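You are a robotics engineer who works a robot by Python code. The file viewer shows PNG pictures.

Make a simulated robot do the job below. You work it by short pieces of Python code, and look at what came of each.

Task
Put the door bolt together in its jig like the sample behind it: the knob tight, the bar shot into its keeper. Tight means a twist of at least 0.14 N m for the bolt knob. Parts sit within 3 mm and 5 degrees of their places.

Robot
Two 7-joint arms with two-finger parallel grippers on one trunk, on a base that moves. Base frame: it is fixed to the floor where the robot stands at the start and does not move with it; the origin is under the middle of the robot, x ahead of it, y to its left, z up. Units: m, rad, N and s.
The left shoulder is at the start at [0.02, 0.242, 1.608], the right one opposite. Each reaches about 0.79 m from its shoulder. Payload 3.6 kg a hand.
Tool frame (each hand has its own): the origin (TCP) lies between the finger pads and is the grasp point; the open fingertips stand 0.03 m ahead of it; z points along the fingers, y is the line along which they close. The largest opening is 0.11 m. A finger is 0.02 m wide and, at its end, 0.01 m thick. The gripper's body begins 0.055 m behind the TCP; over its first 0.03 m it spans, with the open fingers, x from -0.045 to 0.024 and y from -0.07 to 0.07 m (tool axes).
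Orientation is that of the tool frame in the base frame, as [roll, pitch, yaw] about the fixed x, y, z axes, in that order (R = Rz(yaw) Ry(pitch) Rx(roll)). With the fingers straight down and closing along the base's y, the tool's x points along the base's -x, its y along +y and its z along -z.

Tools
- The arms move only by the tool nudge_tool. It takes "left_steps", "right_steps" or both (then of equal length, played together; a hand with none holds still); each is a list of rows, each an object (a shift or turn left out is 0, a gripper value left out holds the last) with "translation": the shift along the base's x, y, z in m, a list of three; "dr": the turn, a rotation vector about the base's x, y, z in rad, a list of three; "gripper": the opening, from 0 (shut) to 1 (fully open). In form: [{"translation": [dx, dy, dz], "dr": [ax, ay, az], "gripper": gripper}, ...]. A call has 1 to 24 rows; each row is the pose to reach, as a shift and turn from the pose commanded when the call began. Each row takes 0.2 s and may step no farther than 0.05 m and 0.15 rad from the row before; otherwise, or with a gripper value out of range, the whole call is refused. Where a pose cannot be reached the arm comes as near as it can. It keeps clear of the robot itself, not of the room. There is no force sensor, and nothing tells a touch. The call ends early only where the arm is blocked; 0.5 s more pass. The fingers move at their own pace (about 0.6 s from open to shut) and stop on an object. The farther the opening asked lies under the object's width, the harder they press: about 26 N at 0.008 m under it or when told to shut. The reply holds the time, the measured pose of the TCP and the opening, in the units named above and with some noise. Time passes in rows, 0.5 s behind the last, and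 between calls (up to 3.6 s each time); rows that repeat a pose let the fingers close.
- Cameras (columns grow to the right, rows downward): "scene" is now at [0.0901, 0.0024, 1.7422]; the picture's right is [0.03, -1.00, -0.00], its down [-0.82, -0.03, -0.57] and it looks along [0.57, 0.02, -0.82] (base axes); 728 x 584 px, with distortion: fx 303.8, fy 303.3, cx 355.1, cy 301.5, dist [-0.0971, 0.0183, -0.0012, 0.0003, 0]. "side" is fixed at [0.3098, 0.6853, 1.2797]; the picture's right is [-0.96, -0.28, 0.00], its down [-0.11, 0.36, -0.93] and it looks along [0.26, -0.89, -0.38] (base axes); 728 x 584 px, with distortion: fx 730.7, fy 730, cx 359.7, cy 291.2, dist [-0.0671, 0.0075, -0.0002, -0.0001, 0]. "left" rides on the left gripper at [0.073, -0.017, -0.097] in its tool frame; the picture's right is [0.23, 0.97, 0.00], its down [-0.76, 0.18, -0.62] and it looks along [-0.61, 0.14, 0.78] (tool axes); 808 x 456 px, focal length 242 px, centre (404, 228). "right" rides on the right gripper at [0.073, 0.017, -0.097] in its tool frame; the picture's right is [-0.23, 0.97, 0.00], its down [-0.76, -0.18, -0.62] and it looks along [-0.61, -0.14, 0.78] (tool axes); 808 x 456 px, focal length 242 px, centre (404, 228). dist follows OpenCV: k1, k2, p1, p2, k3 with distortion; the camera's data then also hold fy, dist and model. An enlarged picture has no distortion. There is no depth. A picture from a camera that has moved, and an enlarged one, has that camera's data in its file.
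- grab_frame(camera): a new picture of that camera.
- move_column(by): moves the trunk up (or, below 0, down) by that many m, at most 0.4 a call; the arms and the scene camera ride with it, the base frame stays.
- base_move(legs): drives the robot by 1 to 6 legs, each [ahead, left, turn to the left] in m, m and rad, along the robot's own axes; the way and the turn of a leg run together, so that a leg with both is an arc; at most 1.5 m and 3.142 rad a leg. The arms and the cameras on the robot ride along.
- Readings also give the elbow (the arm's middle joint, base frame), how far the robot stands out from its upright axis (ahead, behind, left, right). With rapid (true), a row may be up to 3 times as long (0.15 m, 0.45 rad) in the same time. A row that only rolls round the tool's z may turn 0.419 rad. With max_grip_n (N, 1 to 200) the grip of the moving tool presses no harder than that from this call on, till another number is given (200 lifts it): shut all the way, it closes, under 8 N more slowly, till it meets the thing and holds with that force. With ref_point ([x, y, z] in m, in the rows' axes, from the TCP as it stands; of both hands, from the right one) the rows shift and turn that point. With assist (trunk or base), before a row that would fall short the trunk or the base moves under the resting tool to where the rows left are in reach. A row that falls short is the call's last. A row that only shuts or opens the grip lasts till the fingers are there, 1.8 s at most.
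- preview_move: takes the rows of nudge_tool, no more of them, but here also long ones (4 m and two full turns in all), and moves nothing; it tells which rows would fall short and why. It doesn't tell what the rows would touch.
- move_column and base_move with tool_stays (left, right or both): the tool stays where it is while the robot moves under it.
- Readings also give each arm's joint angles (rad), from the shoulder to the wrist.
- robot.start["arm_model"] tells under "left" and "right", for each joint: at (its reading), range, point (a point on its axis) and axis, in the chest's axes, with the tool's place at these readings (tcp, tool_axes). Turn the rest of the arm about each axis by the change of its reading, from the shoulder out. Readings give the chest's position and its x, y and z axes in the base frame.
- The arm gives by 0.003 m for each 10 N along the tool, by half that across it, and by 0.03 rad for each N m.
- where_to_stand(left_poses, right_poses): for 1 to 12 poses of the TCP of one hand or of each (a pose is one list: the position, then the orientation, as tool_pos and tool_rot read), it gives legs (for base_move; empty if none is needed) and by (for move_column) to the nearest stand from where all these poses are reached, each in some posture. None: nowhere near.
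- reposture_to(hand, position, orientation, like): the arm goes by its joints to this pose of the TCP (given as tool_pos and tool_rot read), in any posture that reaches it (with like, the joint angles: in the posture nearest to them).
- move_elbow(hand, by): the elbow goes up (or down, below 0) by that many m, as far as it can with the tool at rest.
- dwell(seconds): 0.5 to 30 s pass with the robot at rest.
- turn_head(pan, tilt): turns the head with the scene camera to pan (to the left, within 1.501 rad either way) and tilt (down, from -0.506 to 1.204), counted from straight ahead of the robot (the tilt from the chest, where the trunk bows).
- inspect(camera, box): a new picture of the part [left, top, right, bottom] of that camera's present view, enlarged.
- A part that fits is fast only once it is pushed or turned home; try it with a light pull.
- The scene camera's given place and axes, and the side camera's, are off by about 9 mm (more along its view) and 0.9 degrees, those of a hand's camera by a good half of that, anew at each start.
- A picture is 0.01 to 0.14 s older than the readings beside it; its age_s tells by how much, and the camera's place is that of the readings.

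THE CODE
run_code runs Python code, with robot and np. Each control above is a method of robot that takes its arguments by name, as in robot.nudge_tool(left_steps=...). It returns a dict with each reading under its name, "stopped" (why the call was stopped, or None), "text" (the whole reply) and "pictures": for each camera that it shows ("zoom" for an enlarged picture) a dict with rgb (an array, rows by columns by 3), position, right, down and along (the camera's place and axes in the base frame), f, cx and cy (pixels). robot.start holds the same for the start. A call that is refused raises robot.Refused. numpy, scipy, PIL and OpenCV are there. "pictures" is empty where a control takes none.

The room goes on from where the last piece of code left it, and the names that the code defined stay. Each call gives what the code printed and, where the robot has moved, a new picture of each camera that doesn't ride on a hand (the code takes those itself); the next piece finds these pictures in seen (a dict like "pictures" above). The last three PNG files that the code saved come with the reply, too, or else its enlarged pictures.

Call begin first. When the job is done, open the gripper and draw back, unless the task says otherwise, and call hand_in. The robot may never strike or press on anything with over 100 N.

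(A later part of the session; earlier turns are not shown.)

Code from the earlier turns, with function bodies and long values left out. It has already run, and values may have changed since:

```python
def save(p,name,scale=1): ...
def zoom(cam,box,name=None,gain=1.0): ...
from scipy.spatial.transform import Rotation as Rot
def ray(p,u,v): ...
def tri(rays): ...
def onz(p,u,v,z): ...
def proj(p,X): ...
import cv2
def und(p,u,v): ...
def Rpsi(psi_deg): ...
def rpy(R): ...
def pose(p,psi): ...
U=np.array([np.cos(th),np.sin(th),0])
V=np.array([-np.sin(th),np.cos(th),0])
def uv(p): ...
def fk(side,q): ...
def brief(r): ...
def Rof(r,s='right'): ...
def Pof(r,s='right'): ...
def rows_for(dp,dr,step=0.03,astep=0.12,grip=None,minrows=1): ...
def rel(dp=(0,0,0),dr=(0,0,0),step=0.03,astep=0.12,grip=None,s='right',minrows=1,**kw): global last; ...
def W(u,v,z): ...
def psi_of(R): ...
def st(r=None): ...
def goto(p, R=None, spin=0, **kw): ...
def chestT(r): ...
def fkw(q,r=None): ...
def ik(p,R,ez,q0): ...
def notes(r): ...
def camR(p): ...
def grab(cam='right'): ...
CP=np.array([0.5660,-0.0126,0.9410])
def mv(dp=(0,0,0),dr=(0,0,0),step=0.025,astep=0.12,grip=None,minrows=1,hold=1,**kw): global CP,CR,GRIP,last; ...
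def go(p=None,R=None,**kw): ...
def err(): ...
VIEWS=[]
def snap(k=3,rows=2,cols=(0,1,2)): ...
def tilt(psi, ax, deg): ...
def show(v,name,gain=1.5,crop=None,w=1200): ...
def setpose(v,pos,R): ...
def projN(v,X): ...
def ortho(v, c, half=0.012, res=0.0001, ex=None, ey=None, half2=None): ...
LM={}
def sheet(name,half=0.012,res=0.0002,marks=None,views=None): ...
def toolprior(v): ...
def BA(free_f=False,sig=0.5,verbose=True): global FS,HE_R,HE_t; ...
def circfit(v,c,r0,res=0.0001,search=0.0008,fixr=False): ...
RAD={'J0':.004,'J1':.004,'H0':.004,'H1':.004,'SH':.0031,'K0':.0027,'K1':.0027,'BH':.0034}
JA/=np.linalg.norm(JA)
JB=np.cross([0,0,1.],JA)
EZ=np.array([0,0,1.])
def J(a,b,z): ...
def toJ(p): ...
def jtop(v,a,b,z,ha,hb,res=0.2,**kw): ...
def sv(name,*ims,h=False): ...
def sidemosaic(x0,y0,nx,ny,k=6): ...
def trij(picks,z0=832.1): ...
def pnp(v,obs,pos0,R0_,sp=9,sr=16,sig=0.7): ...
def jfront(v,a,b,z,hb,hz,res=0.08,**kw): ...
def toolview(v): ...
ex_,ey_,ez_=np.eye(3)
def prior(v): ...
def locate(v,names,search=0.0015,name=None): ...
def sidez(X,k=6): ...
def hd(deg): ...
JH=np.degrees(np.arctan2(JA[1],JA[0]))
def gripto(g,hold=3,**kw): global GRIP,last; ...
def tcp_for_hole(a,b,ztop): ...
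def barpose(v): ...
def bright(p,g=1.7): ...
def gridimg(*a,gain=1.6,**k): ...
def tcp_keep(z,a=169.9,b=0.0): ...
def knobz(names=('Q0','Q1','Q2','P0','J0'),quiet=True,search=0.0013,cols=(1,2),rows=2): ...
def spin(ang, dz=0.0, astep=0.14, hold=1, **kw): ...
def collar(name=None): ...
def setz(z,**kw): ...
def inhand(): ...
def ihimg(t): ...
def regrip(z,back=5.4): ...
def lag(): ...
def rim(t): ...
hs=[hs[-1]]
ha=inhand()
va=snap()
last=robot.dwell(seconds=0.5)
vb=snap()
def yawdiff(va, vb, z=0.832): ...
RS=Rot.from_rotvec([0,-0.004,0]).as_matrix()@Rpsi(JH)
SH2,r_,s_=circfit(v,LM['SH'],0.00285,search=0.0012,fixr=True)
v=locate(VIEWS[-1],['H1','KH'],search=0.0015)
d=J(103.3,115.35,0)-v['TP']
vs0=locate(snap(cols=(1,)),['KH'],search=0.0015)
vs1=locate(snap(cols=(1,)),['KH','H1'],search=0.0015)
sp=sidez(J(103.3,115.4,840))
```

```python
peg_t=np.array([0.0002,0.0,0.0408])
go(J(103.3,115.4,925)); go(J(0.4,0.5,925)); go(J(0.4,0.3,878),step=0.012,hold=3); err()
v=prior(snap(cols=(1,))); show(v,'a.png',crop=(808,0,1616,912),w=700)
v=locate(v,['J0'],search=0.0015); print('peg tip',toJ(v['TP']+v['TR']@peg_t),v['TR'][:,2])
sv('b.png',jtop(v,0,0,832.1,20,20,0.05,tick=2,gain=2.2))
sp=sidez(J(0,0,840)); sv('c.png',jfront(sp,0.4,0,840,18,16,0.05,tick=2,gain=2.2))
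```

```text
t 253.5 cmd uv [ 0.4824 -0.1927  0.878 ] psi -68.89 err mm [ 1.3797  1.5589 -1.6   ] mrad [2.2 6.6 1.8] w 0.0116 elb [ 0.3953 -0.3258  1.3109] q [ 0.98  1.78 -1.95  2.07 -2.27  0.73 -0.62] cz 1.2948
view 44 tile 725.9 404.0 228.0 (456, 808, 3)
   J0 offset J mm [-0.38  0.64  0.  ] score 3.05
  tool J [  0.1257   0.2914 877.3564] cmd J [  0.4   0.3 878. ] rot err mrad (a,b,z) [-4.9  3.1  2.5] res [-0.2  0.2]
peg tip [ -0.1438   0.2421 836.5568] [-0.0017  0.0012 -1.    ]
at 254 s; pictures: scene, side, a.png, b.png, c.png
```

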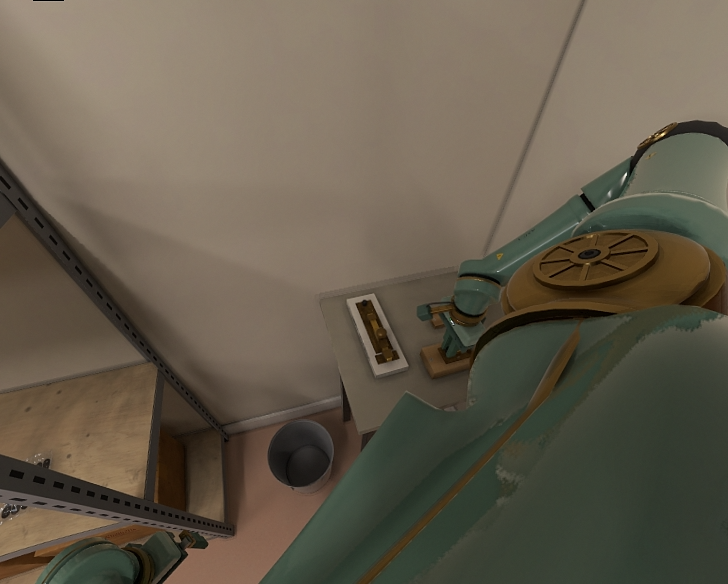

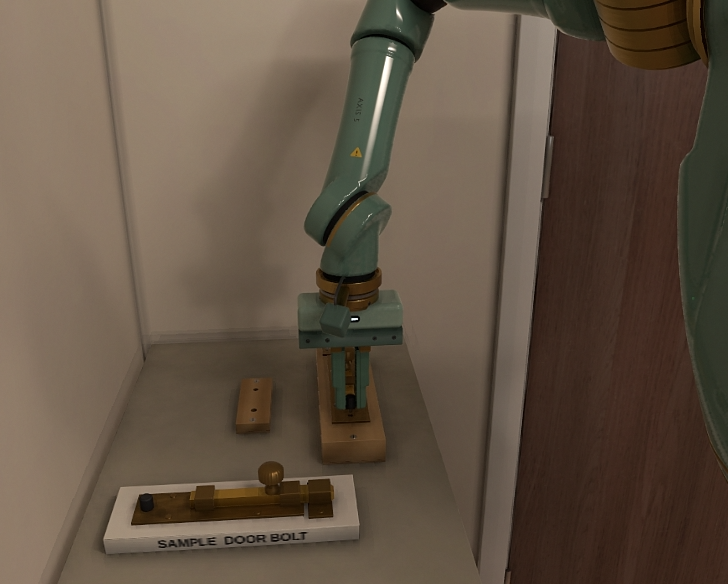

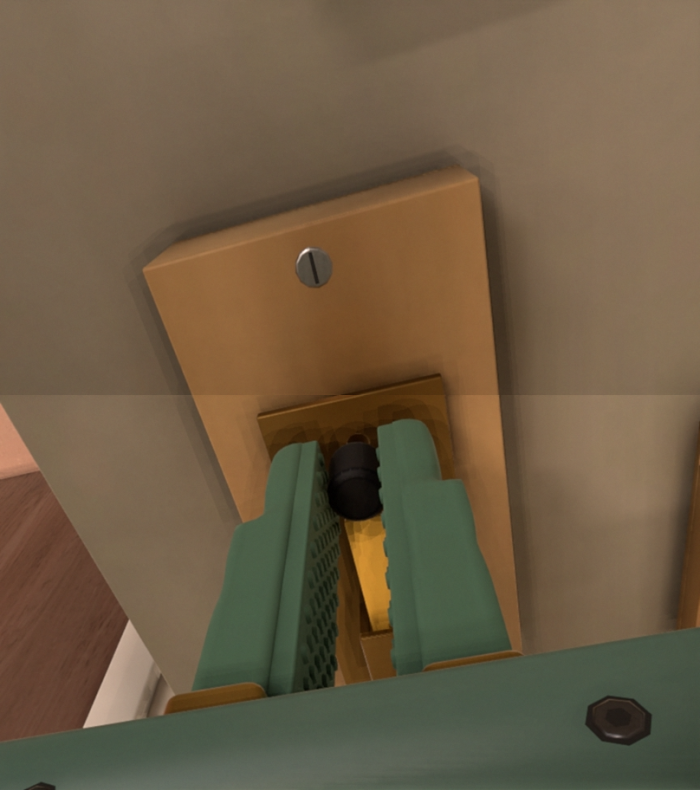

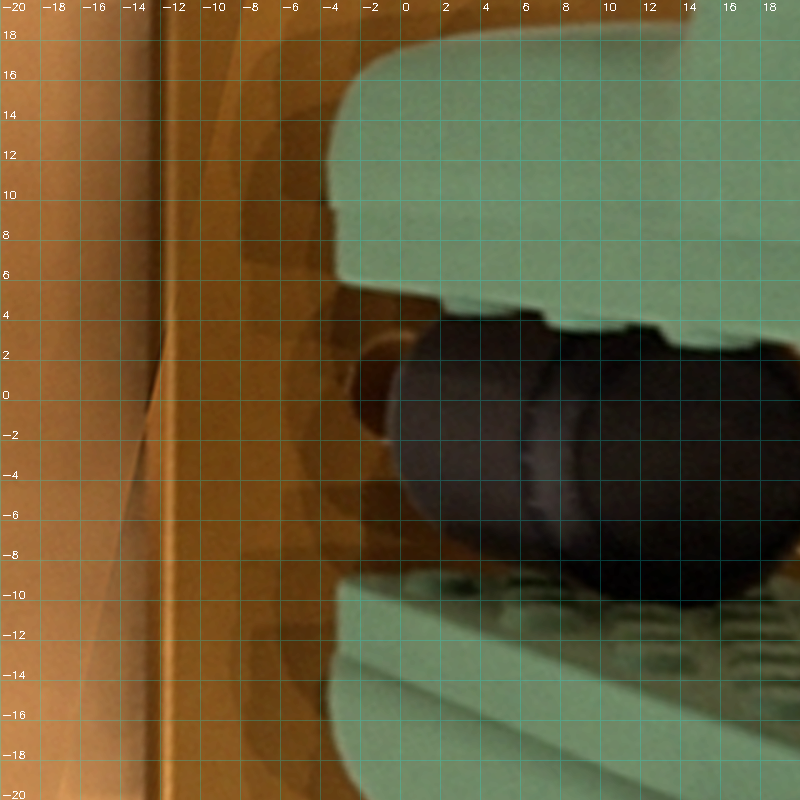

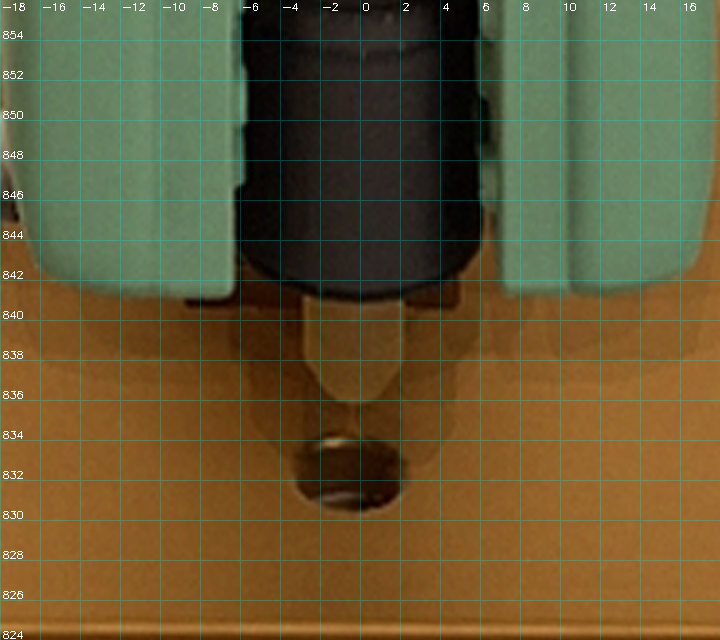

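```python
def pegstate(name=None):
    import io,contextlib
    with contextlib.redirect_stdout(io.StringIO()): v=locate(snap(cols=(1,)),['J0'],search=0.0015)
    sp=sidez(J(0,0,840)); im=jfront(sp,0.4,0,840,12,14,0.06,tick=2,gain=2.4)
    print('  peg tip',toJ(v['TP']+v['TR']@peg_t),'cmd z %.1f'%(CP[2]*1000),'give %.1f'%((v['TP']-CP)[2]*1000)); return im
mv(JA*0.0005+JB*0.0002-EZ*0.003,step=0.002); mv(-EZ*0.004,step=0.0015,hold=2); err(); i0=pegstate()
mv(-EZ*0.003,step=0.001,hold=2); err(); i1=pegstate()
mv(-EZ*0.003,step=0.001,hold=2); err(); i2=pegstate()
sv('a.png',i0,i1,i2,h=True)
```

```text
t 255.7 cmd uv [ 0.4826 -0.1932  0.871 ] psi -68.89 err mm [ 0.6728  0.2192 -0.3   ] mrad [2.2 6.6 1.8] w 0.0116 elb [ 0.3991 -0.3246  1.3053] q [ 0.97  1.77 -1.96  2.05 -2.28  0.71 -0.6 ] cz 1.2948
  peg tip [  0.4139   0.4764 829.8134] cmd z 871.0 give -0.4
t 256.8 cmd uv [ 0.4826 -0.1932  0.868 ] psi -68.89 err mm [ 1.1916  0.4447 -0.8   ] mrad [2.2 6.6 1.8] w 0.0116 elb [ 0.4027 -0.3231  1.3031] q [ 0.97  1.76 -1.96  2.05 -2.29  0.7  -0.59] cz 1.2948
  peg tip [  0.2779   0.2079 827.0602] cmd z 868.0 give -0.1
t 257.9 cmd uv [ 0.4826 -0.1932  0.865 ] psi -68.89 err mm [0.4585 2.1307 0.3   ] mrad [2.2 6.6 3.8] w 0.0116 elb [ 0.3999 -0.3214  1.3002] q [ 0.97  1.75 -1.97  2.04 -2.29  0.7  -0.58] cz 1.2948
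  peg tip [ -0.0274   0.4116 824.2615] cmd z 865.0 give 0.1
at 258 s; pictures: scene, side, a.png
```

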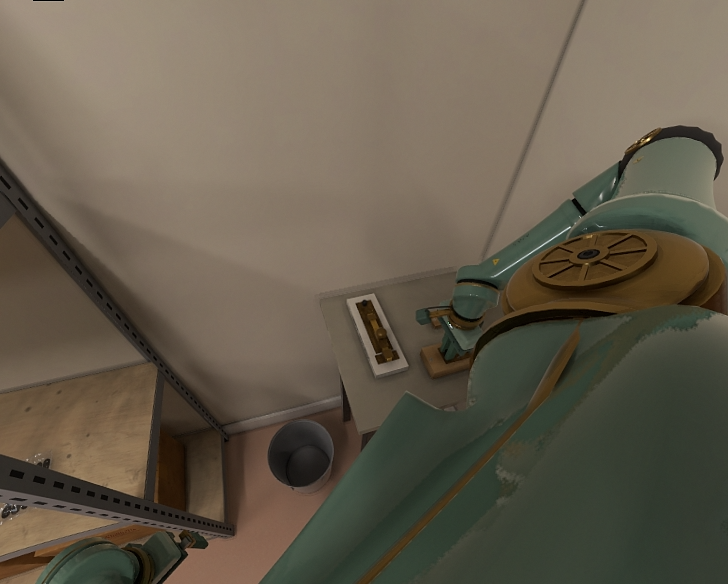

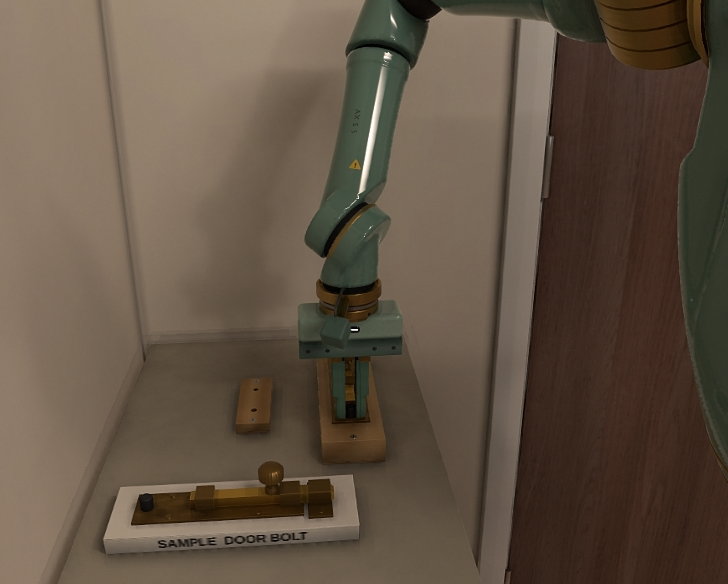

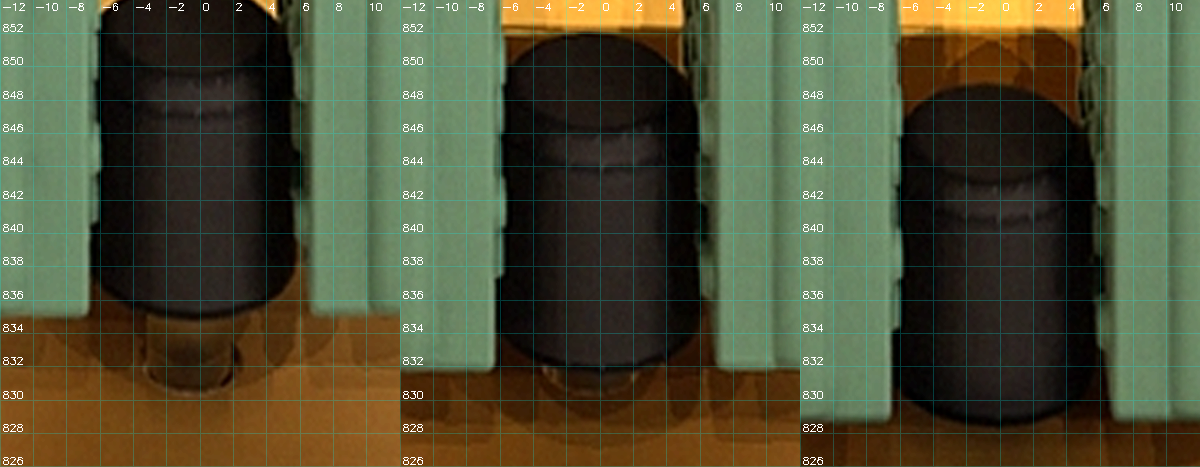

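```python
mv(-EZ*0.0045,step=0.0012,hold=2); err(); i0=pegstate()
setz(865.2,step=0.002); setz(867.0,step=0.001,hold=2); err(); i1=pegstate()
sv('a.png',i0,i1,h=True)
```

```text
t 259.2 cmd uv [ 0.4826 -0.1932  0.8605] psi -68.89 err mm [0.3655 2.1674 4.8   ] mrad [3.4 3.6 3.8] w 0.0116 elb [ 0.3999 -0.3214  1.3002] q [ 0.97  1.74 -1.97  2.03 -2.29  0.69 -0.58] cz 1.2933
  peg tip [  0.2416   0.3076 822.8672] cmd z 860.5 give 3.2
t 261.0 cmd uv [ 0.4826 -0.1932  0.867 ] psi -68.89 err mm [ 0.9661  0.9635 -1.6   ] mrad [ 4.9 10.8  3.8] w 0.0116 elb [ 0.3968 -0.3234  1.3022] q [ 0.96  1.75 -1.96  2.04 -2.28  0.69 -0.59] cz 1.2937
  peg tip [ -0.0548   0.4162 825.3557] cmd z 867.0 give -0.8
at 261 s; pictures: scene, side, a.png
```

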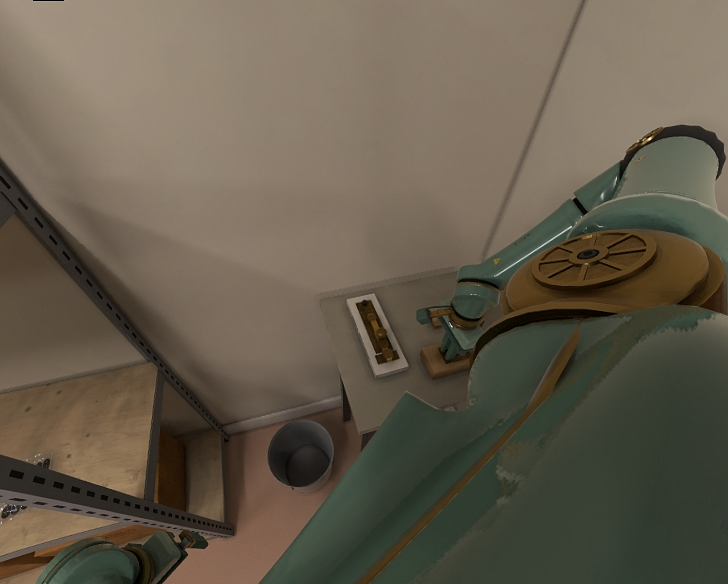

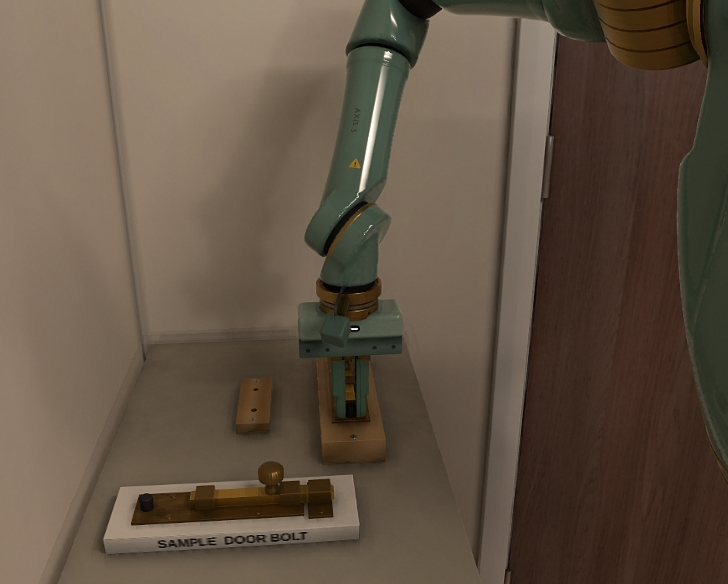

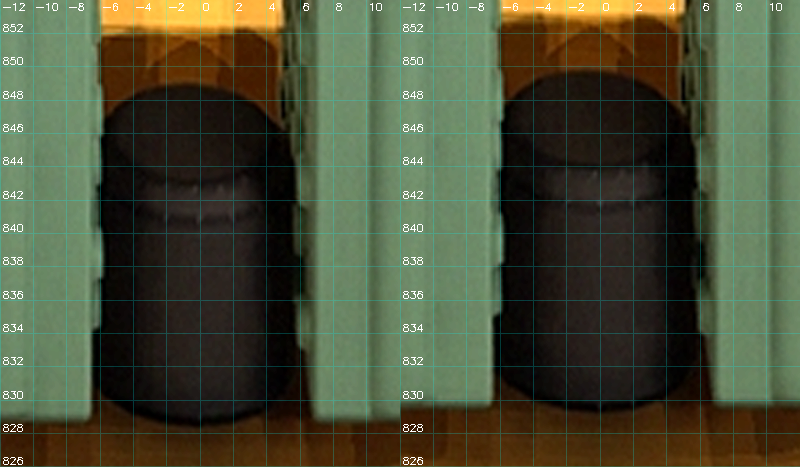

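```python
sp=sidez(J(0,0,840)); j0=jfront(sp,-11.3,0,836,26,10,0.06,tick=2,gain=2.0)
setz(863.8,step=0.001,hold=2); err(); sp=sidez(J(0,0,840)); j1=jfront(sp,-11.3,0,836,26,10,0.06,tick=2,gain=2.0)
setz(865.0); gripto(0.22); mv(EZ*0.02,step=0.006); sp=sidez(J(0,0,840)); j2=jfront(sp,-11.3,0,836,26,10,0.06,tick=2,gain=2.0); sv('a.png',j0,j1,j2)
go(J(0,0,925),grip=0.36); go(J(93.5,0,925),hold=2); err()
v=locate(snap(cols=(1,)),['Q0','Q1','P0','P1','J1'],search=0.0015,name='b.png'); sv('c.png',jtop(v,105,0,844.1,100,30,0.16))
```

```text
t 262.3 cmd uv [ 0.4826 -0.1932  0.8638] psi -68.89 err mm [0.9097 1.0932 1.1   ] mrad [4.9 5.3 3.8] w 0.0116 elb [ 0.4001 -0.3219  1.3015] q [ 0.96  1.75 -1.97  2.04 -2.29  0.69 -0.58] cz 1.2937
  width 0.0245
t 267.3 cmd uv [ 0.4815 -0.2858  0.925 ] psi -68.89 err mm [-0.085  0.159 -1.6  ] mrad [4.9 5.3 3.8] w 0.0396 elb [ 0.3322 -0.3439  1.3576] q [ 1.01  2.03 -1.95  1.97 -1.86  0.68 -1.2 ] cz 1.2974
view 50 tile 725.9 404.0 228.0 (456, 808, 3)
   Q0 offset J mm [-0.1   0.72  0.  ] score 3.40
   Q1 offset J mm [-0.06  0.77  0.  ] score 3.37
   P0 offset J mm [-0.22  0.46  0.  ] score 2.75
   P1 offset J mm [-0.11  0.65  0.  ] score 2.80
   J1 offset J mm [0.38 0.44 0.  ] score 1.28
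  tool J [ 93.6459  -0.4274 923.9375] cmd J [ 93.5   0.  925. ] rot err mrad (a,b,z) [-5.4  6.6  4.7] res [-0.1 -0.1 -0.4  0.1  0.6  0.6 -0.4  0.6  0.1 -1.4]
at 267 s; pictures: scene, side, a.png, b.png, c.png
```

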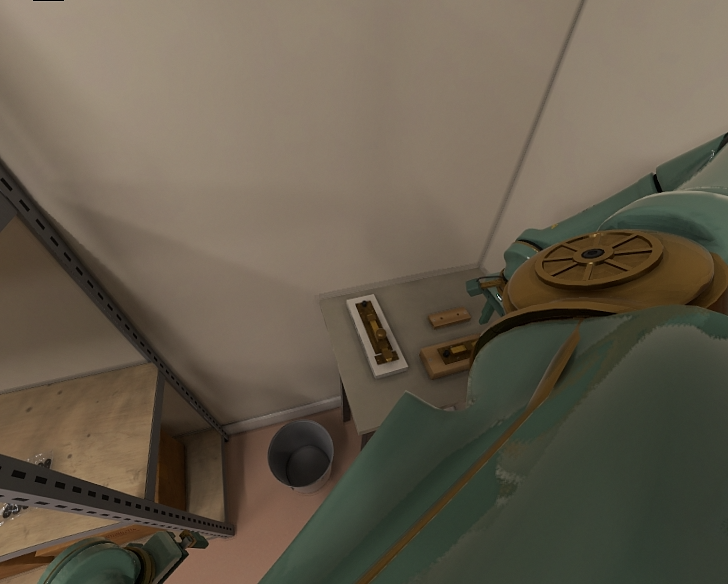

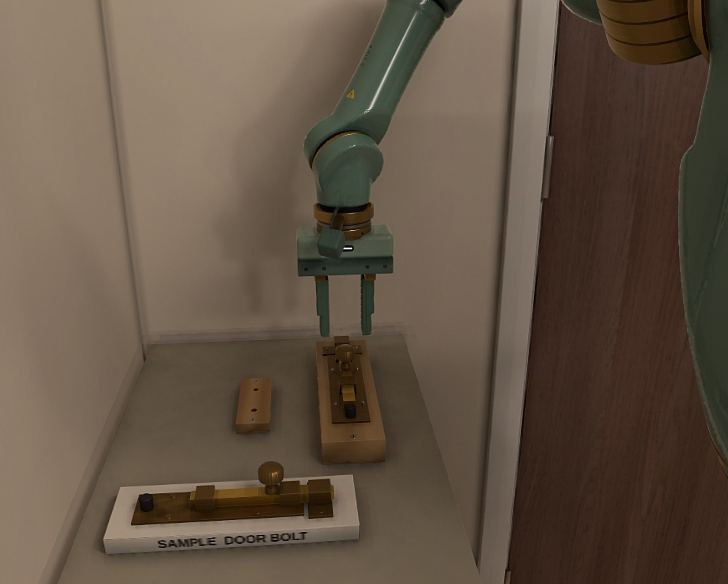

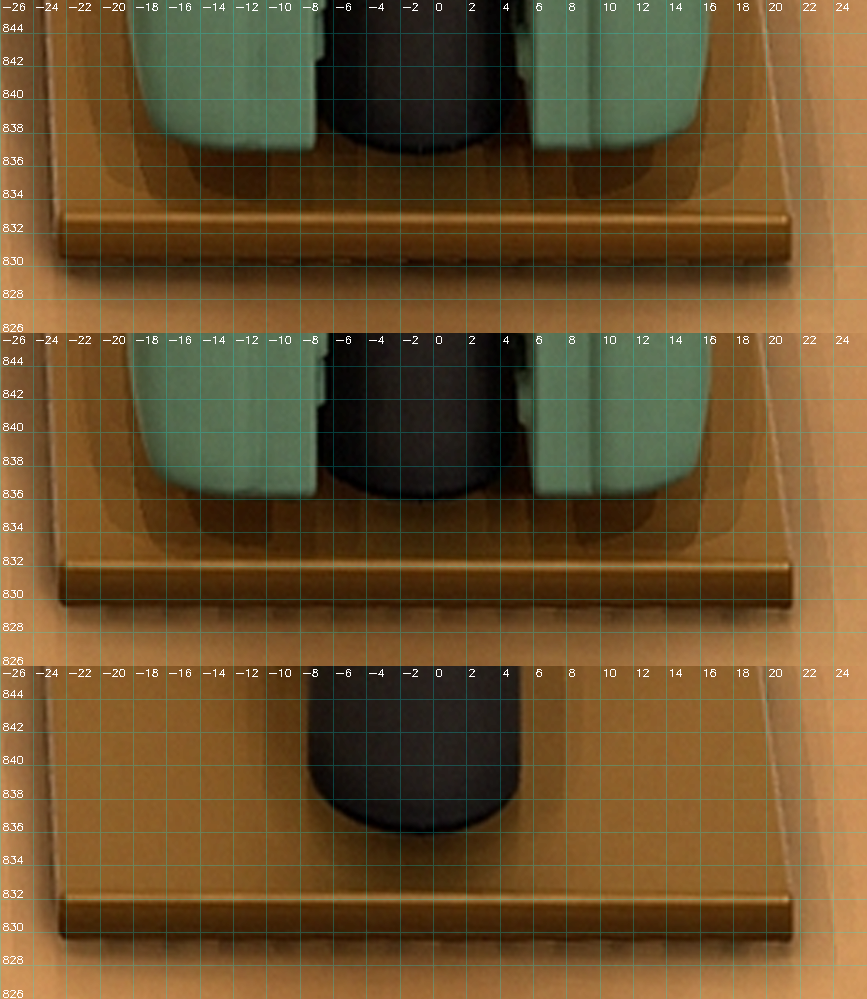

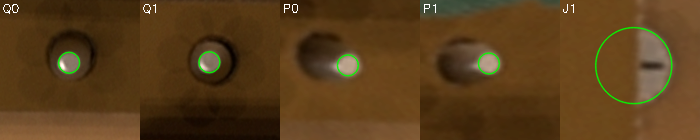

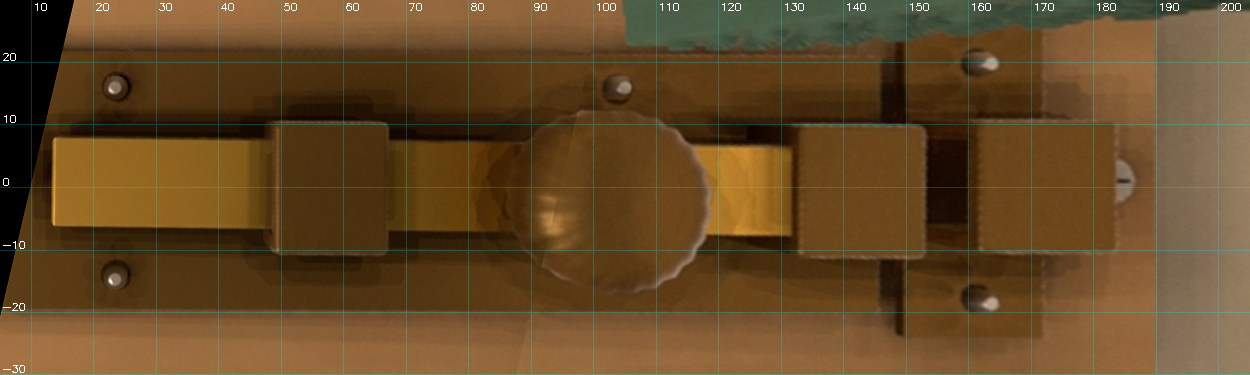

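```python
go(J(62,0,925),grip=0.0); go(J(62,0,884.5),step=0.01,hold=2); err()
mv(JA*0.022,step=0.003,hold=2); err()
v=locate(snap(cols=(1,)),['Q0','Q1'],search=0.0015); sv('a.png',jtop(v,50,0,844.1,45,22,0.1))
sp=sidez(J(120,0,845)); sv('b.png',bright(sp))
```

```text
t 269.7 cmd uv [ 0.4817 -0.2543  0.8845] psi -68.89 err mm [-0.4416 -0.868  -0.2   ] mrad [4.1 7.3 3.8] w 0.0002 elb [ 0.3687 -0.3386  1.3295] q [ 1.    1.88 -2.02  1.96 -2.03  0.61 -0.91] cz 1.2974
t 271.8 cmd uv [ 0.4816 -0.2763  0.8845] psi -68.89 err mm [ 0.7889 -0.6823 -1.7   ] mrad [4.1 7.3 3.8] w 0.0002 elb [ 0.3651 -0.3374  1.3316] q [ 0.99  1.9  -2.03  1.9  -1.92  0.56 -1.02] cz 1.2974
view 51 tile 725.9 404.0 228.0 (456, 808, 3)
   Q0 offset J mm [-0.3   0.26  0.  ] score 3.26
   Q1 offset J mm [-0.26  0.41  0.  ] score 3.48
  tool J [ 84.1829  -0.1291 883.5106] cmd J [ 84.    0.  884.5] rot err mrad (a,b,z) [-5.   7.3  4. ] res [ 0.5  0.1 -0.6 -0.1]
at 272 s; pictures: scene, side, a.png, b.png
```

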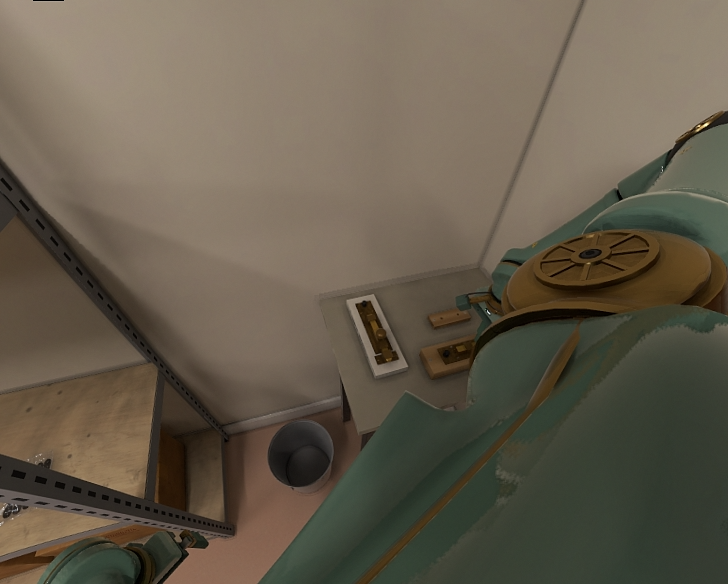

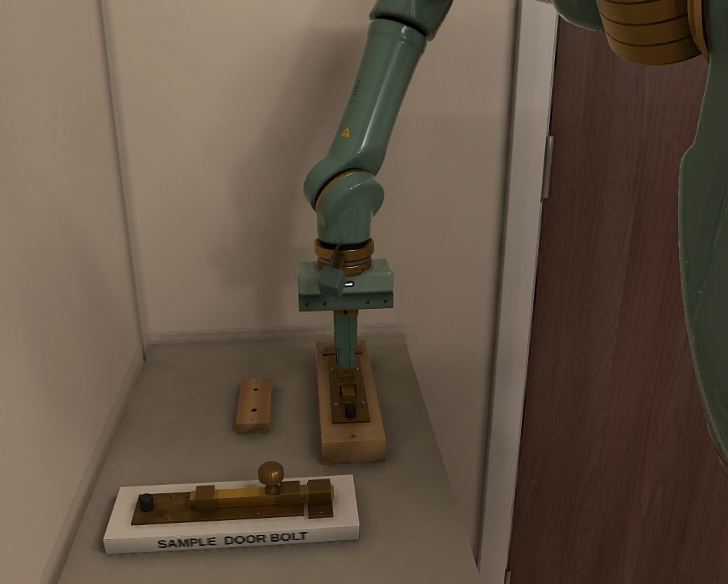

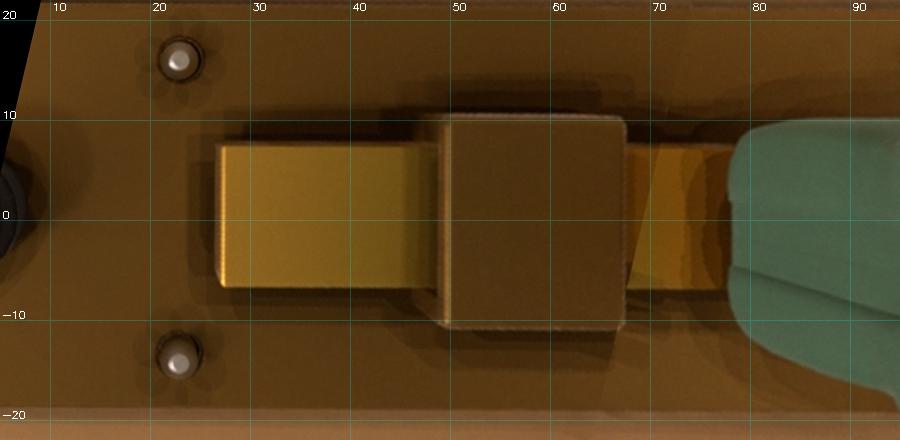

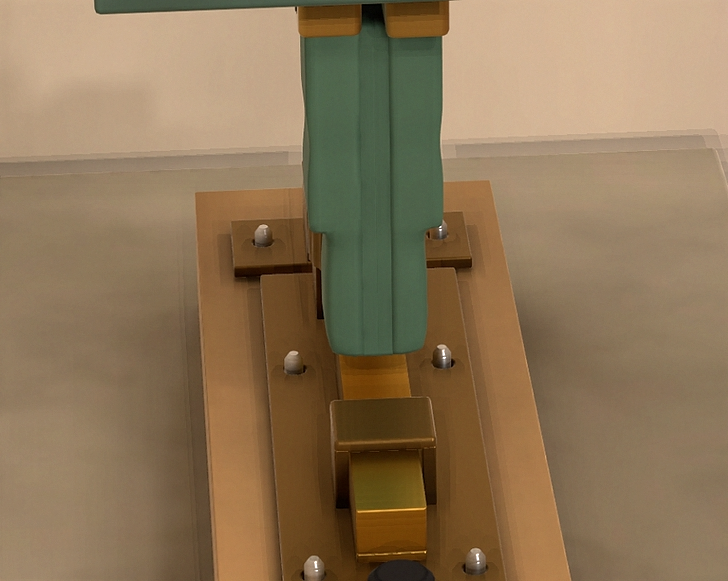

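```python
mv(JA*0.0165,step=0.003,hold=2); err()
def rearend():
    v=prior(snap(cols=(1,))); return v,jtop(v,52,0,844.1,22,13,0.05,tick=2)
v,i0=rearend()
mv(JA*0.0022,step=0.0008,hold=2); err()
v,i1=rearend(); sv('a.png',i0,i1)
mv(-JA*0.008,step=0.003); go(J(93,0,935),step=0.012,grip=0.0); gripto(1.0); err()
```

```text
t 273.5 cmd uv [ 0.4815 -0.2928  0.8845] psi -68.89 err mm [0.5184 0.3838 0.1   ] mrad [4.1 7.3 3.8] w 0.0002 elb [ 0.3563 -0.3407  1.3321] q [ 1.03  1.91 -2.08  1.86 -1.83  0.55 -1.13] cz 1.3002
view 52 tile 725.9 404.0 228.0 (456, 808, 3)
t 274.6 cmd uv [ 0.4814 -0.295   0.8845] psi -68.89 err mm [0.5531 2.361  0.4   ] mrad [8.6 6.7 3.8] w 0.0002 elb [ 0.3577 -0.3429  1.3342] q [ 1.03  1.91 -2.08  1.85 -1.82  0.54 -1.15] cz 1.3002
view 53 tile 725.9 404.0 228.0 (456, 808, 3)
  width 0.1102
t 278.6 cmd uv [ 0.4815 -0.2853  0.935 ] psi -68.89 err mm [ 0.0018  0.1608 -0.4   ] mrad [4.1 7.3 2.8] w 0.1102 elb [ 0.3337 -0.3432  1.3684] q [ 0.96  2.05 -1.9   1.99 -1.84  0.69 -1.2 ] cz 1.3002
at 279 s; pictures: scene, side, a.png
```

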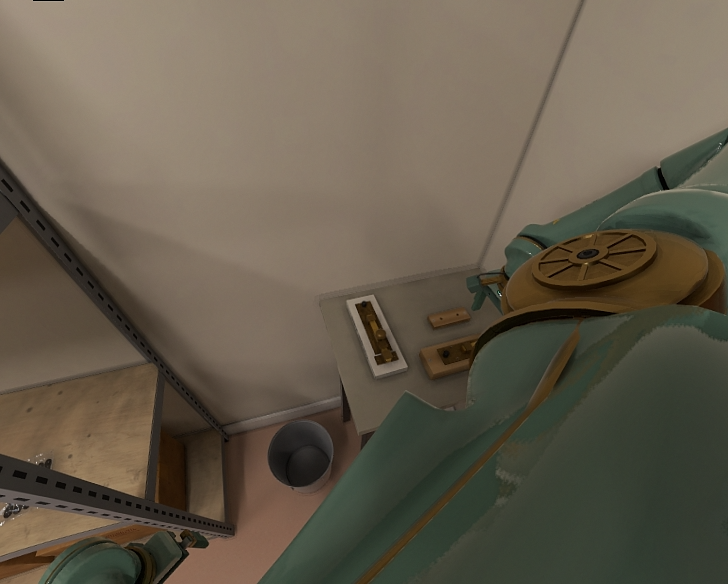

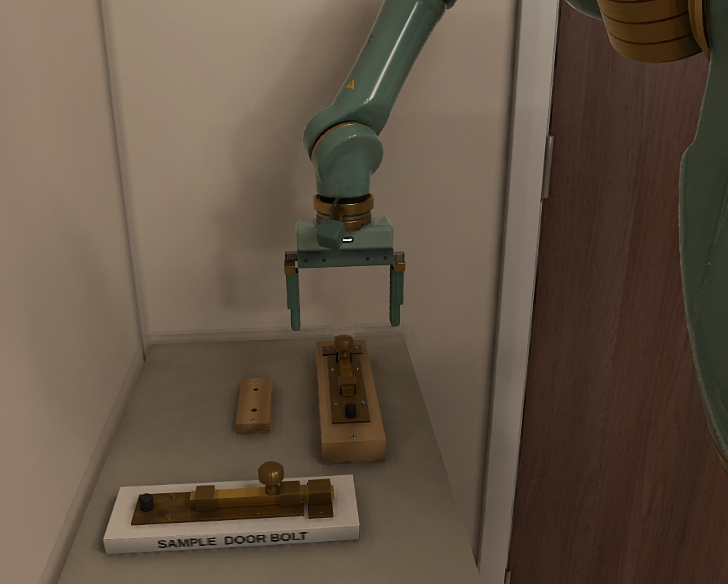

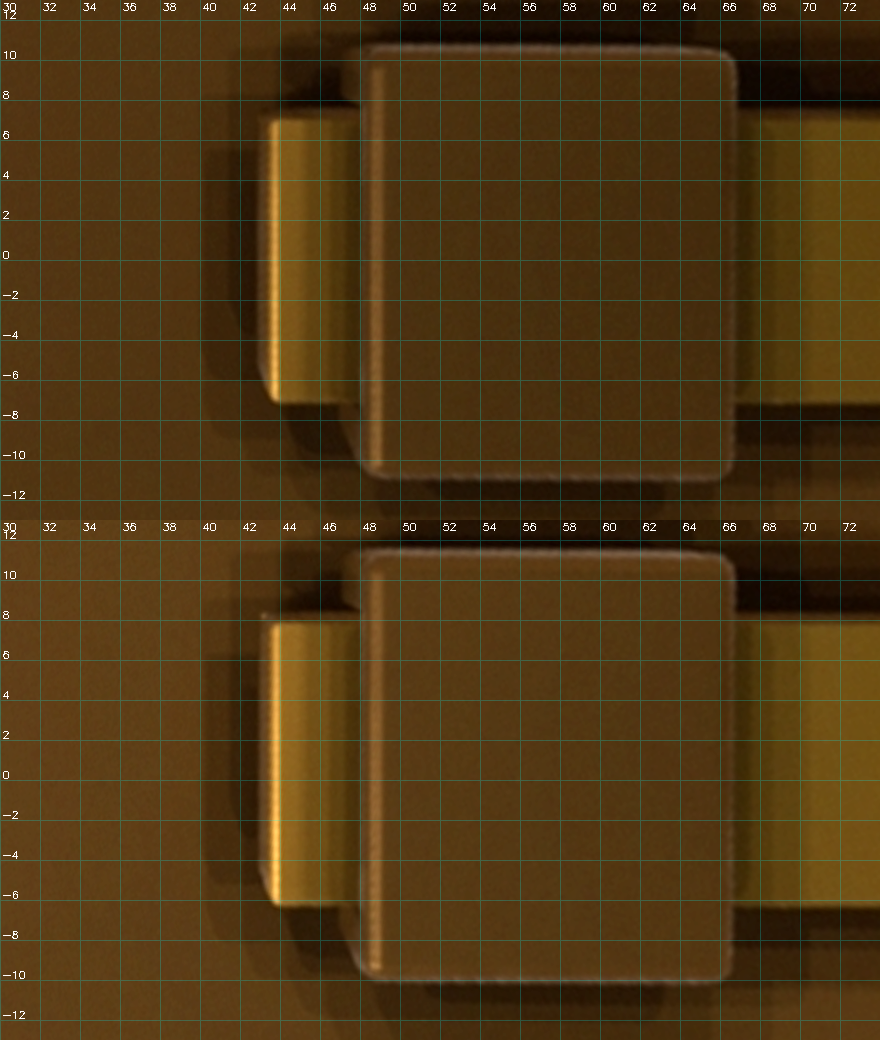

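```python
go(J(90,10,965),JH+80,hold=2); err()
vj=locate(snap(),['J0','J1','Q0','Q1','P0'],search=0.0015)
go(W(0.59,-0.12,0.965),JH); go(W(0.6,-0.075,0.96),JH,hold=2); err()
vs=prior(snap())
sv('a.png',jtop(vj,88,0,844.1,115,32,0.18))
sv('b.png',gridimg(vs,W(0.595,-0.055,0.83),-U,-V,135,45,0.2,0,0,tick=10))
show(vj,'c.png',crop=(500,100,2000,850),w=1200)
```

```text
t 281.5 cmd uv [ 0.4915 -0.2823  0.965 ] psi 11.11 err mm [-1.5799 -0.7209 -1.9   ] mrad [-0.   3.1  3.7] w 0.1102 elb [ 0.3352 -0.3343  1.3903] q [ 0.81  2.1  -1.72  2.03 -1.73  0.71 -2.65] cz 1.298
view 54 tile 726.1 -404.0 228.0 (456, 808, 3)
   J0 offset J mm [-0.44 -0.17  0.  ] score 2.91
   J1 offset J mm [-0.86 -0.68  0.  ] score 2.14
   Q0 offset J mm [-0.65 -0.34  0.  ] score 3.28
   Q1 offset J mm [-0.6  -0.36  0.  ] score 3.41
   P0 offset J mm [-1.34 -0.66  0.  ] score 2.98
  tool J [ 90.7569   9.5086 964.7627] cmd J [ 90.  10. 965.] rot err mrad (a,b,z) [-5.   0.3  3.8] res [ 0.3 -0.5  0.8 -0.4 -0.1  0.4 -0.2 -0.  -1.2  1.1]
t 285.3 cmd uv [ 0.6   -0.075  0.96 ] psi -68.89 err mm [ 1.4066 -0.145  -1.1   ] mrad [-1.3  3.4 -0.2] w 0.1102 elb [ 0.4508 -0.2878  1.2772] q [ 0.92  1.55 -1.34  1.95 -2.15  1.34 -0.88] cz 1.2963
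view 55 tile 726.1 -404.0 228.0 (456, 808, 3)
at 285 s; pictures: scene, side, a.png, b.png, c.png
```

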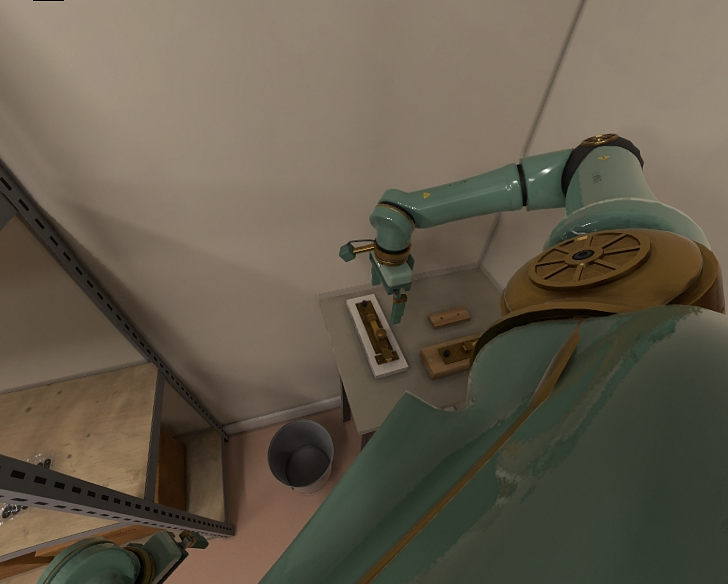

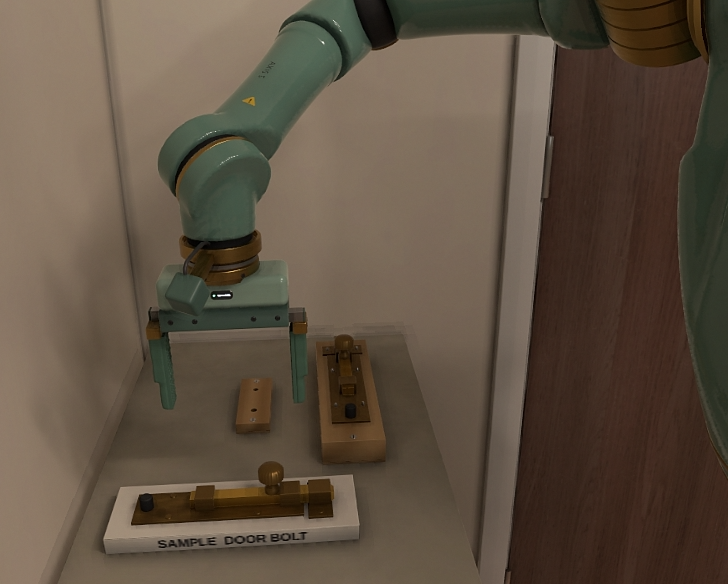

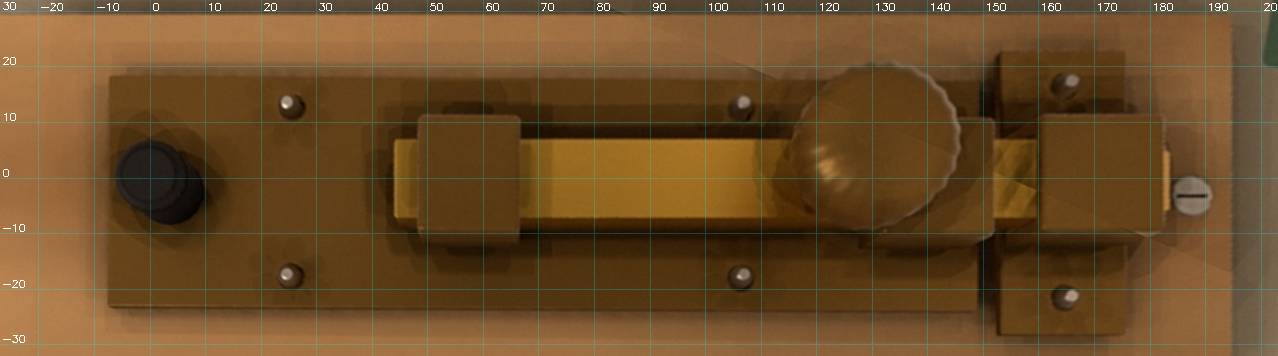

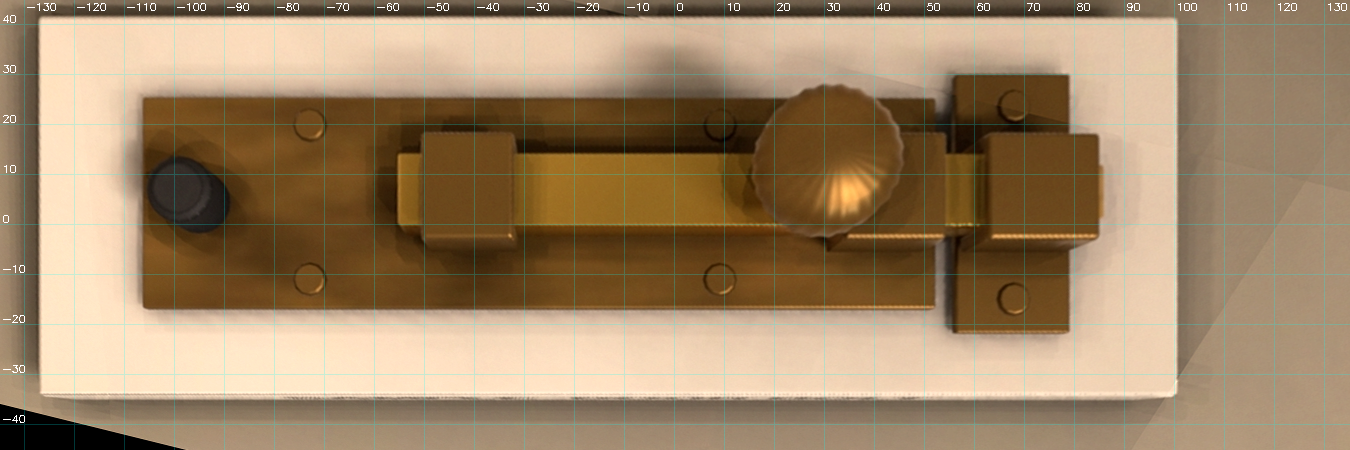

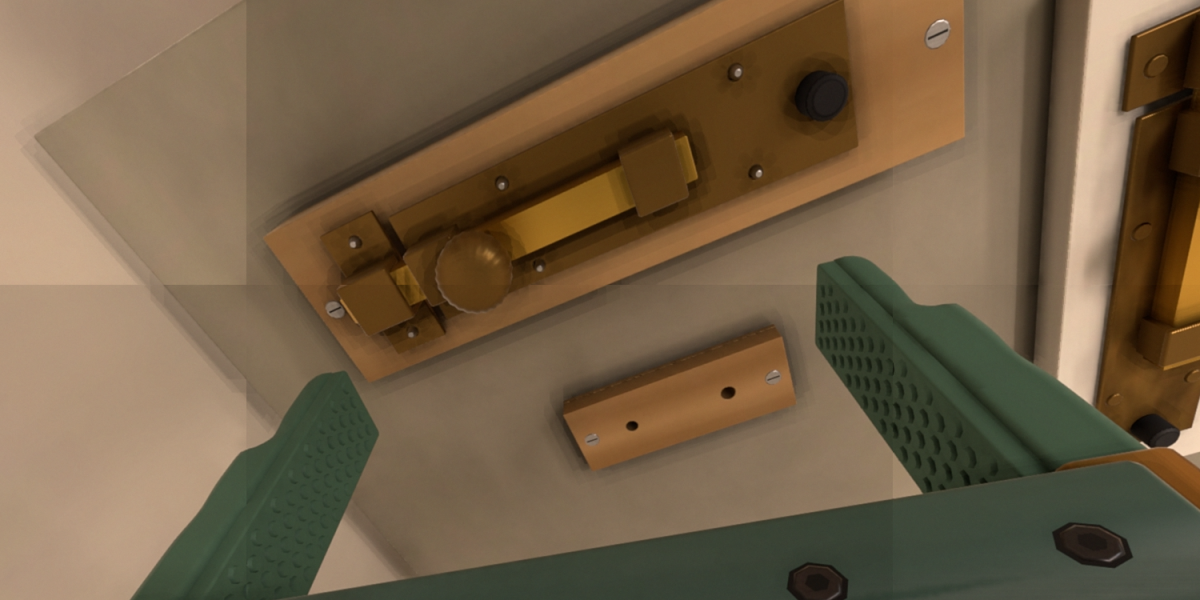

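```python
go(J(60,40,960),RS); go(J(170,0,930),RS,grip=0.0); go(J(170,0,882),step=0.01,hold=2); err()
setz(873.5,step=0.0015,hold=2); err()
setz(882,step=0.003); setz(940,step=0.015); gripto(1.0)
go(J(90,10,965),JH+80,hold=2); vj=locate(snap(),['J0','J1','Q0','Q1','P0'],search=0.0015)
sv('a.png',jtop(vj,88,0,844.1,115,32,0.18))
go(W(0.52,-0.1,1.0),JH+70); go(W(0.50,0.03,1.02),JH+80,hold=2); err()
last=robot.dwell(seconds=2.0)
zoom('side',[280,325,410,430],'b.png',1.8)
```

```text
t 290.2 cmd uv [ 0.481  -0.3623  0.882 ] psi -68.89 err mm [ 0.56    0.2989 -0.2   ] mrad [1.9 1.9 3.8] w 0.0 elb [ 0.3483 -0.3446  1.3292] q [ 1.08  1.93 -2.19  1.65 -1.42  0.51 -1.62] cz 1.2993
t 291.9 cmd uv [ 0.481  -0.3623  0.8735] psi -68.89 err mm [0.5798 0.0761 4.7   ] mrad [ 0.9  1.6 -0.2] w 0.0 elb [ 0.3539 -0.3407  1.3252] q [ 1.09  1.92 -2.21  1.63 -1.4   0.49 -1.62] cz 1.2984
  width 0.1095
view 56 tile 726.1 -404.0 228.0 (456, 808, 3)
   J0 offset J mm [0.25 0.79 0.  ] score 2.90
   J1 offset J mm [0.29 0.89 0.  ] score 2.22
   Q0 offset J mm [0.08 0.77 0.  ] score 3.39
   Q1 offset J mm [0.08 0.84 0.  ] score 3.27
   P0 offset J mm [-0.21  0.86  0.  ] score 2.96
  tool J [ 90.1948   9.6906 964.7593] cmd J [ 90.  10. 965.] rot err mrad (a,b,z) [-3.2 -4.6  1.1] res [ 0.5 -0.2  0.8 -0.8 -0.2  0.4 -0.2 -0.2 -1.2  0.4]
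t 302.5 cmd uv [0.5  0.03 1.02] psi 11.11 err mm [0.3334 0.3382 0.3   ] mrad [-5.3 -2.1 -2.3] w 0.1095 elb [ 0.4774 -0.2551  1.2442] q [ 0.89  1.37 -1.11  2.37 -2.42  1.78 -1.93] cz 1.2953
at 305 s; pictures: scene, side, a.png, b.png
```

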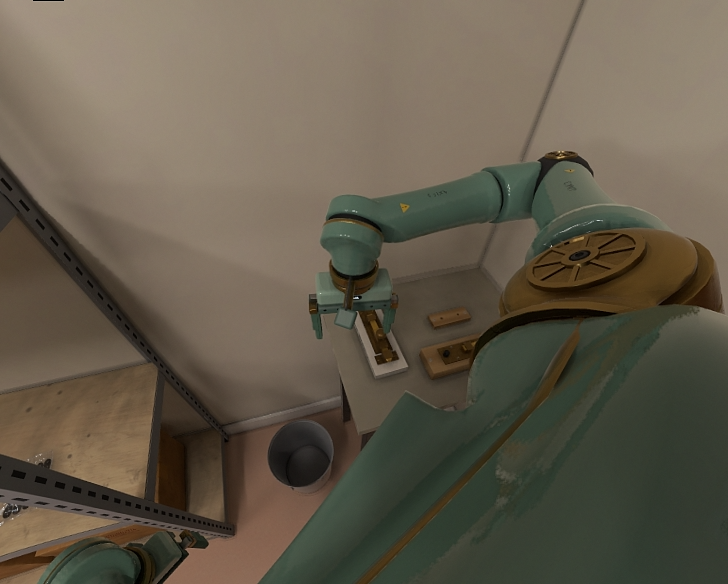

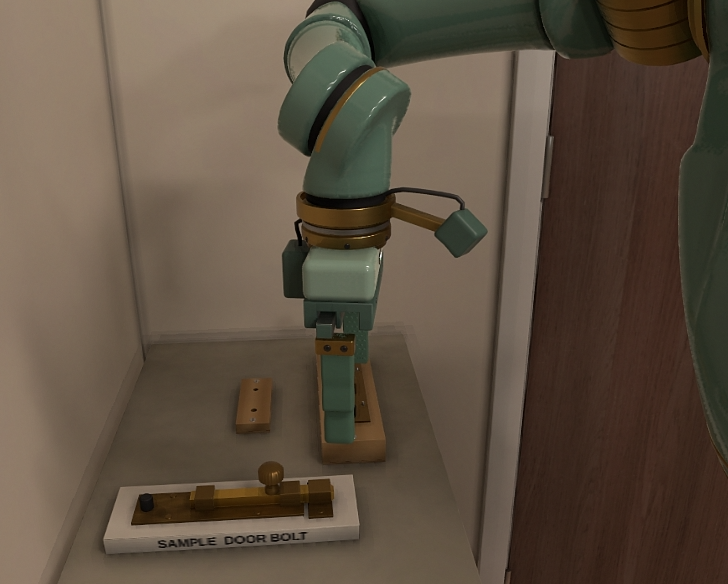

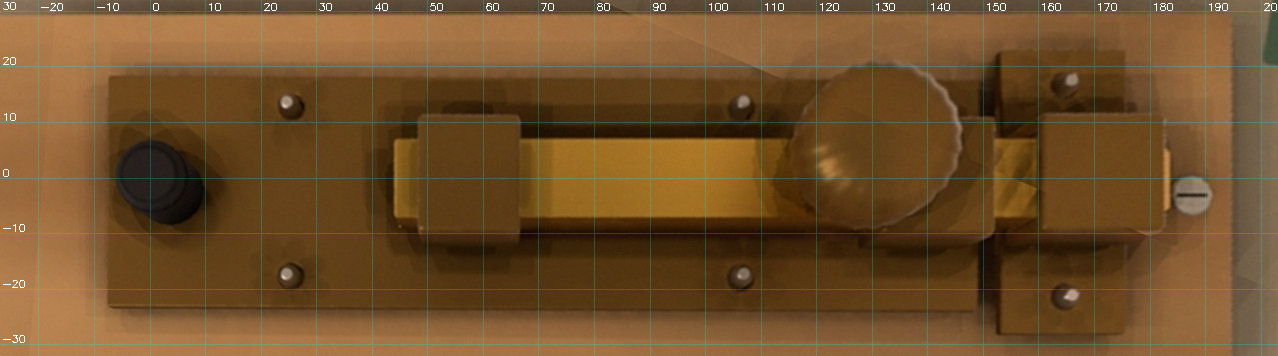

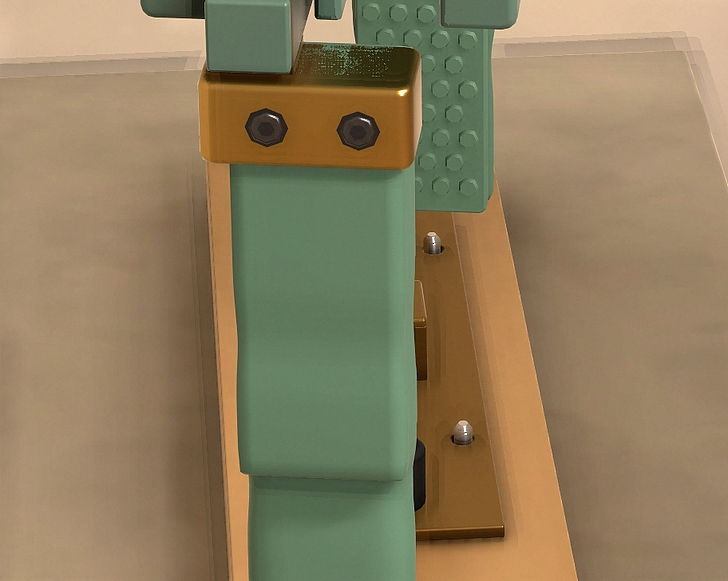

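```python
go(W(0.60,0.06,1.05),JH+85,hold=2); err()
zoom('side',[280,325,410,430],'a.png',1.8); brief(last)
```

```text
t 306.4 cmd uv [0.6  0.06 1.05] psi 16.11 err mm [ 0.3234  0.1673 -1.1   ] mrad [-4.8  3.8  5.4] w 0.1095 elb [ 0.5078 -0.2167  1.2432] q [ 1.14  1.22 -1.17  1.99 -2.36  1.92 -2.33] cz 1.2955
t 306.4 stopped None
  left tcp [0.0696 0.4837 0.8016] uv [0.242  0.4245 0.8016] rot [-3.141, -0.001, -2.154] w 0.11 elbow uv [-0.0449  0.3657  0.9837] q [-0.007, 0.099, -0.396, 1.806, 0.784, -2.101, 1.129]
  right tcp [0.5365 0.276  1.0489] uv [0.6003 0.0602 1.0489] rot [-3.138, -0.005, -2.855] w 0.1095 elbow uv [ 0.5078 -0.2167  1.2432] q [1.14, 1.223, -1.166, 1.986, -2.363, 1.922, -2.334]
  base [0.0212, 0.1417, 0.99] chest [0.0328, 0.1601, 1.2955] [[0.5492, 0.833, -0.067], [-0.8349, 0.5504, 0.0002], [0.037, 0.0558, 0.9978]] travel [-0.41, 0.353] out [0.453, 0.318, 0.321, 0.597]
at 306 s; pictures: scene, side, a.png
```

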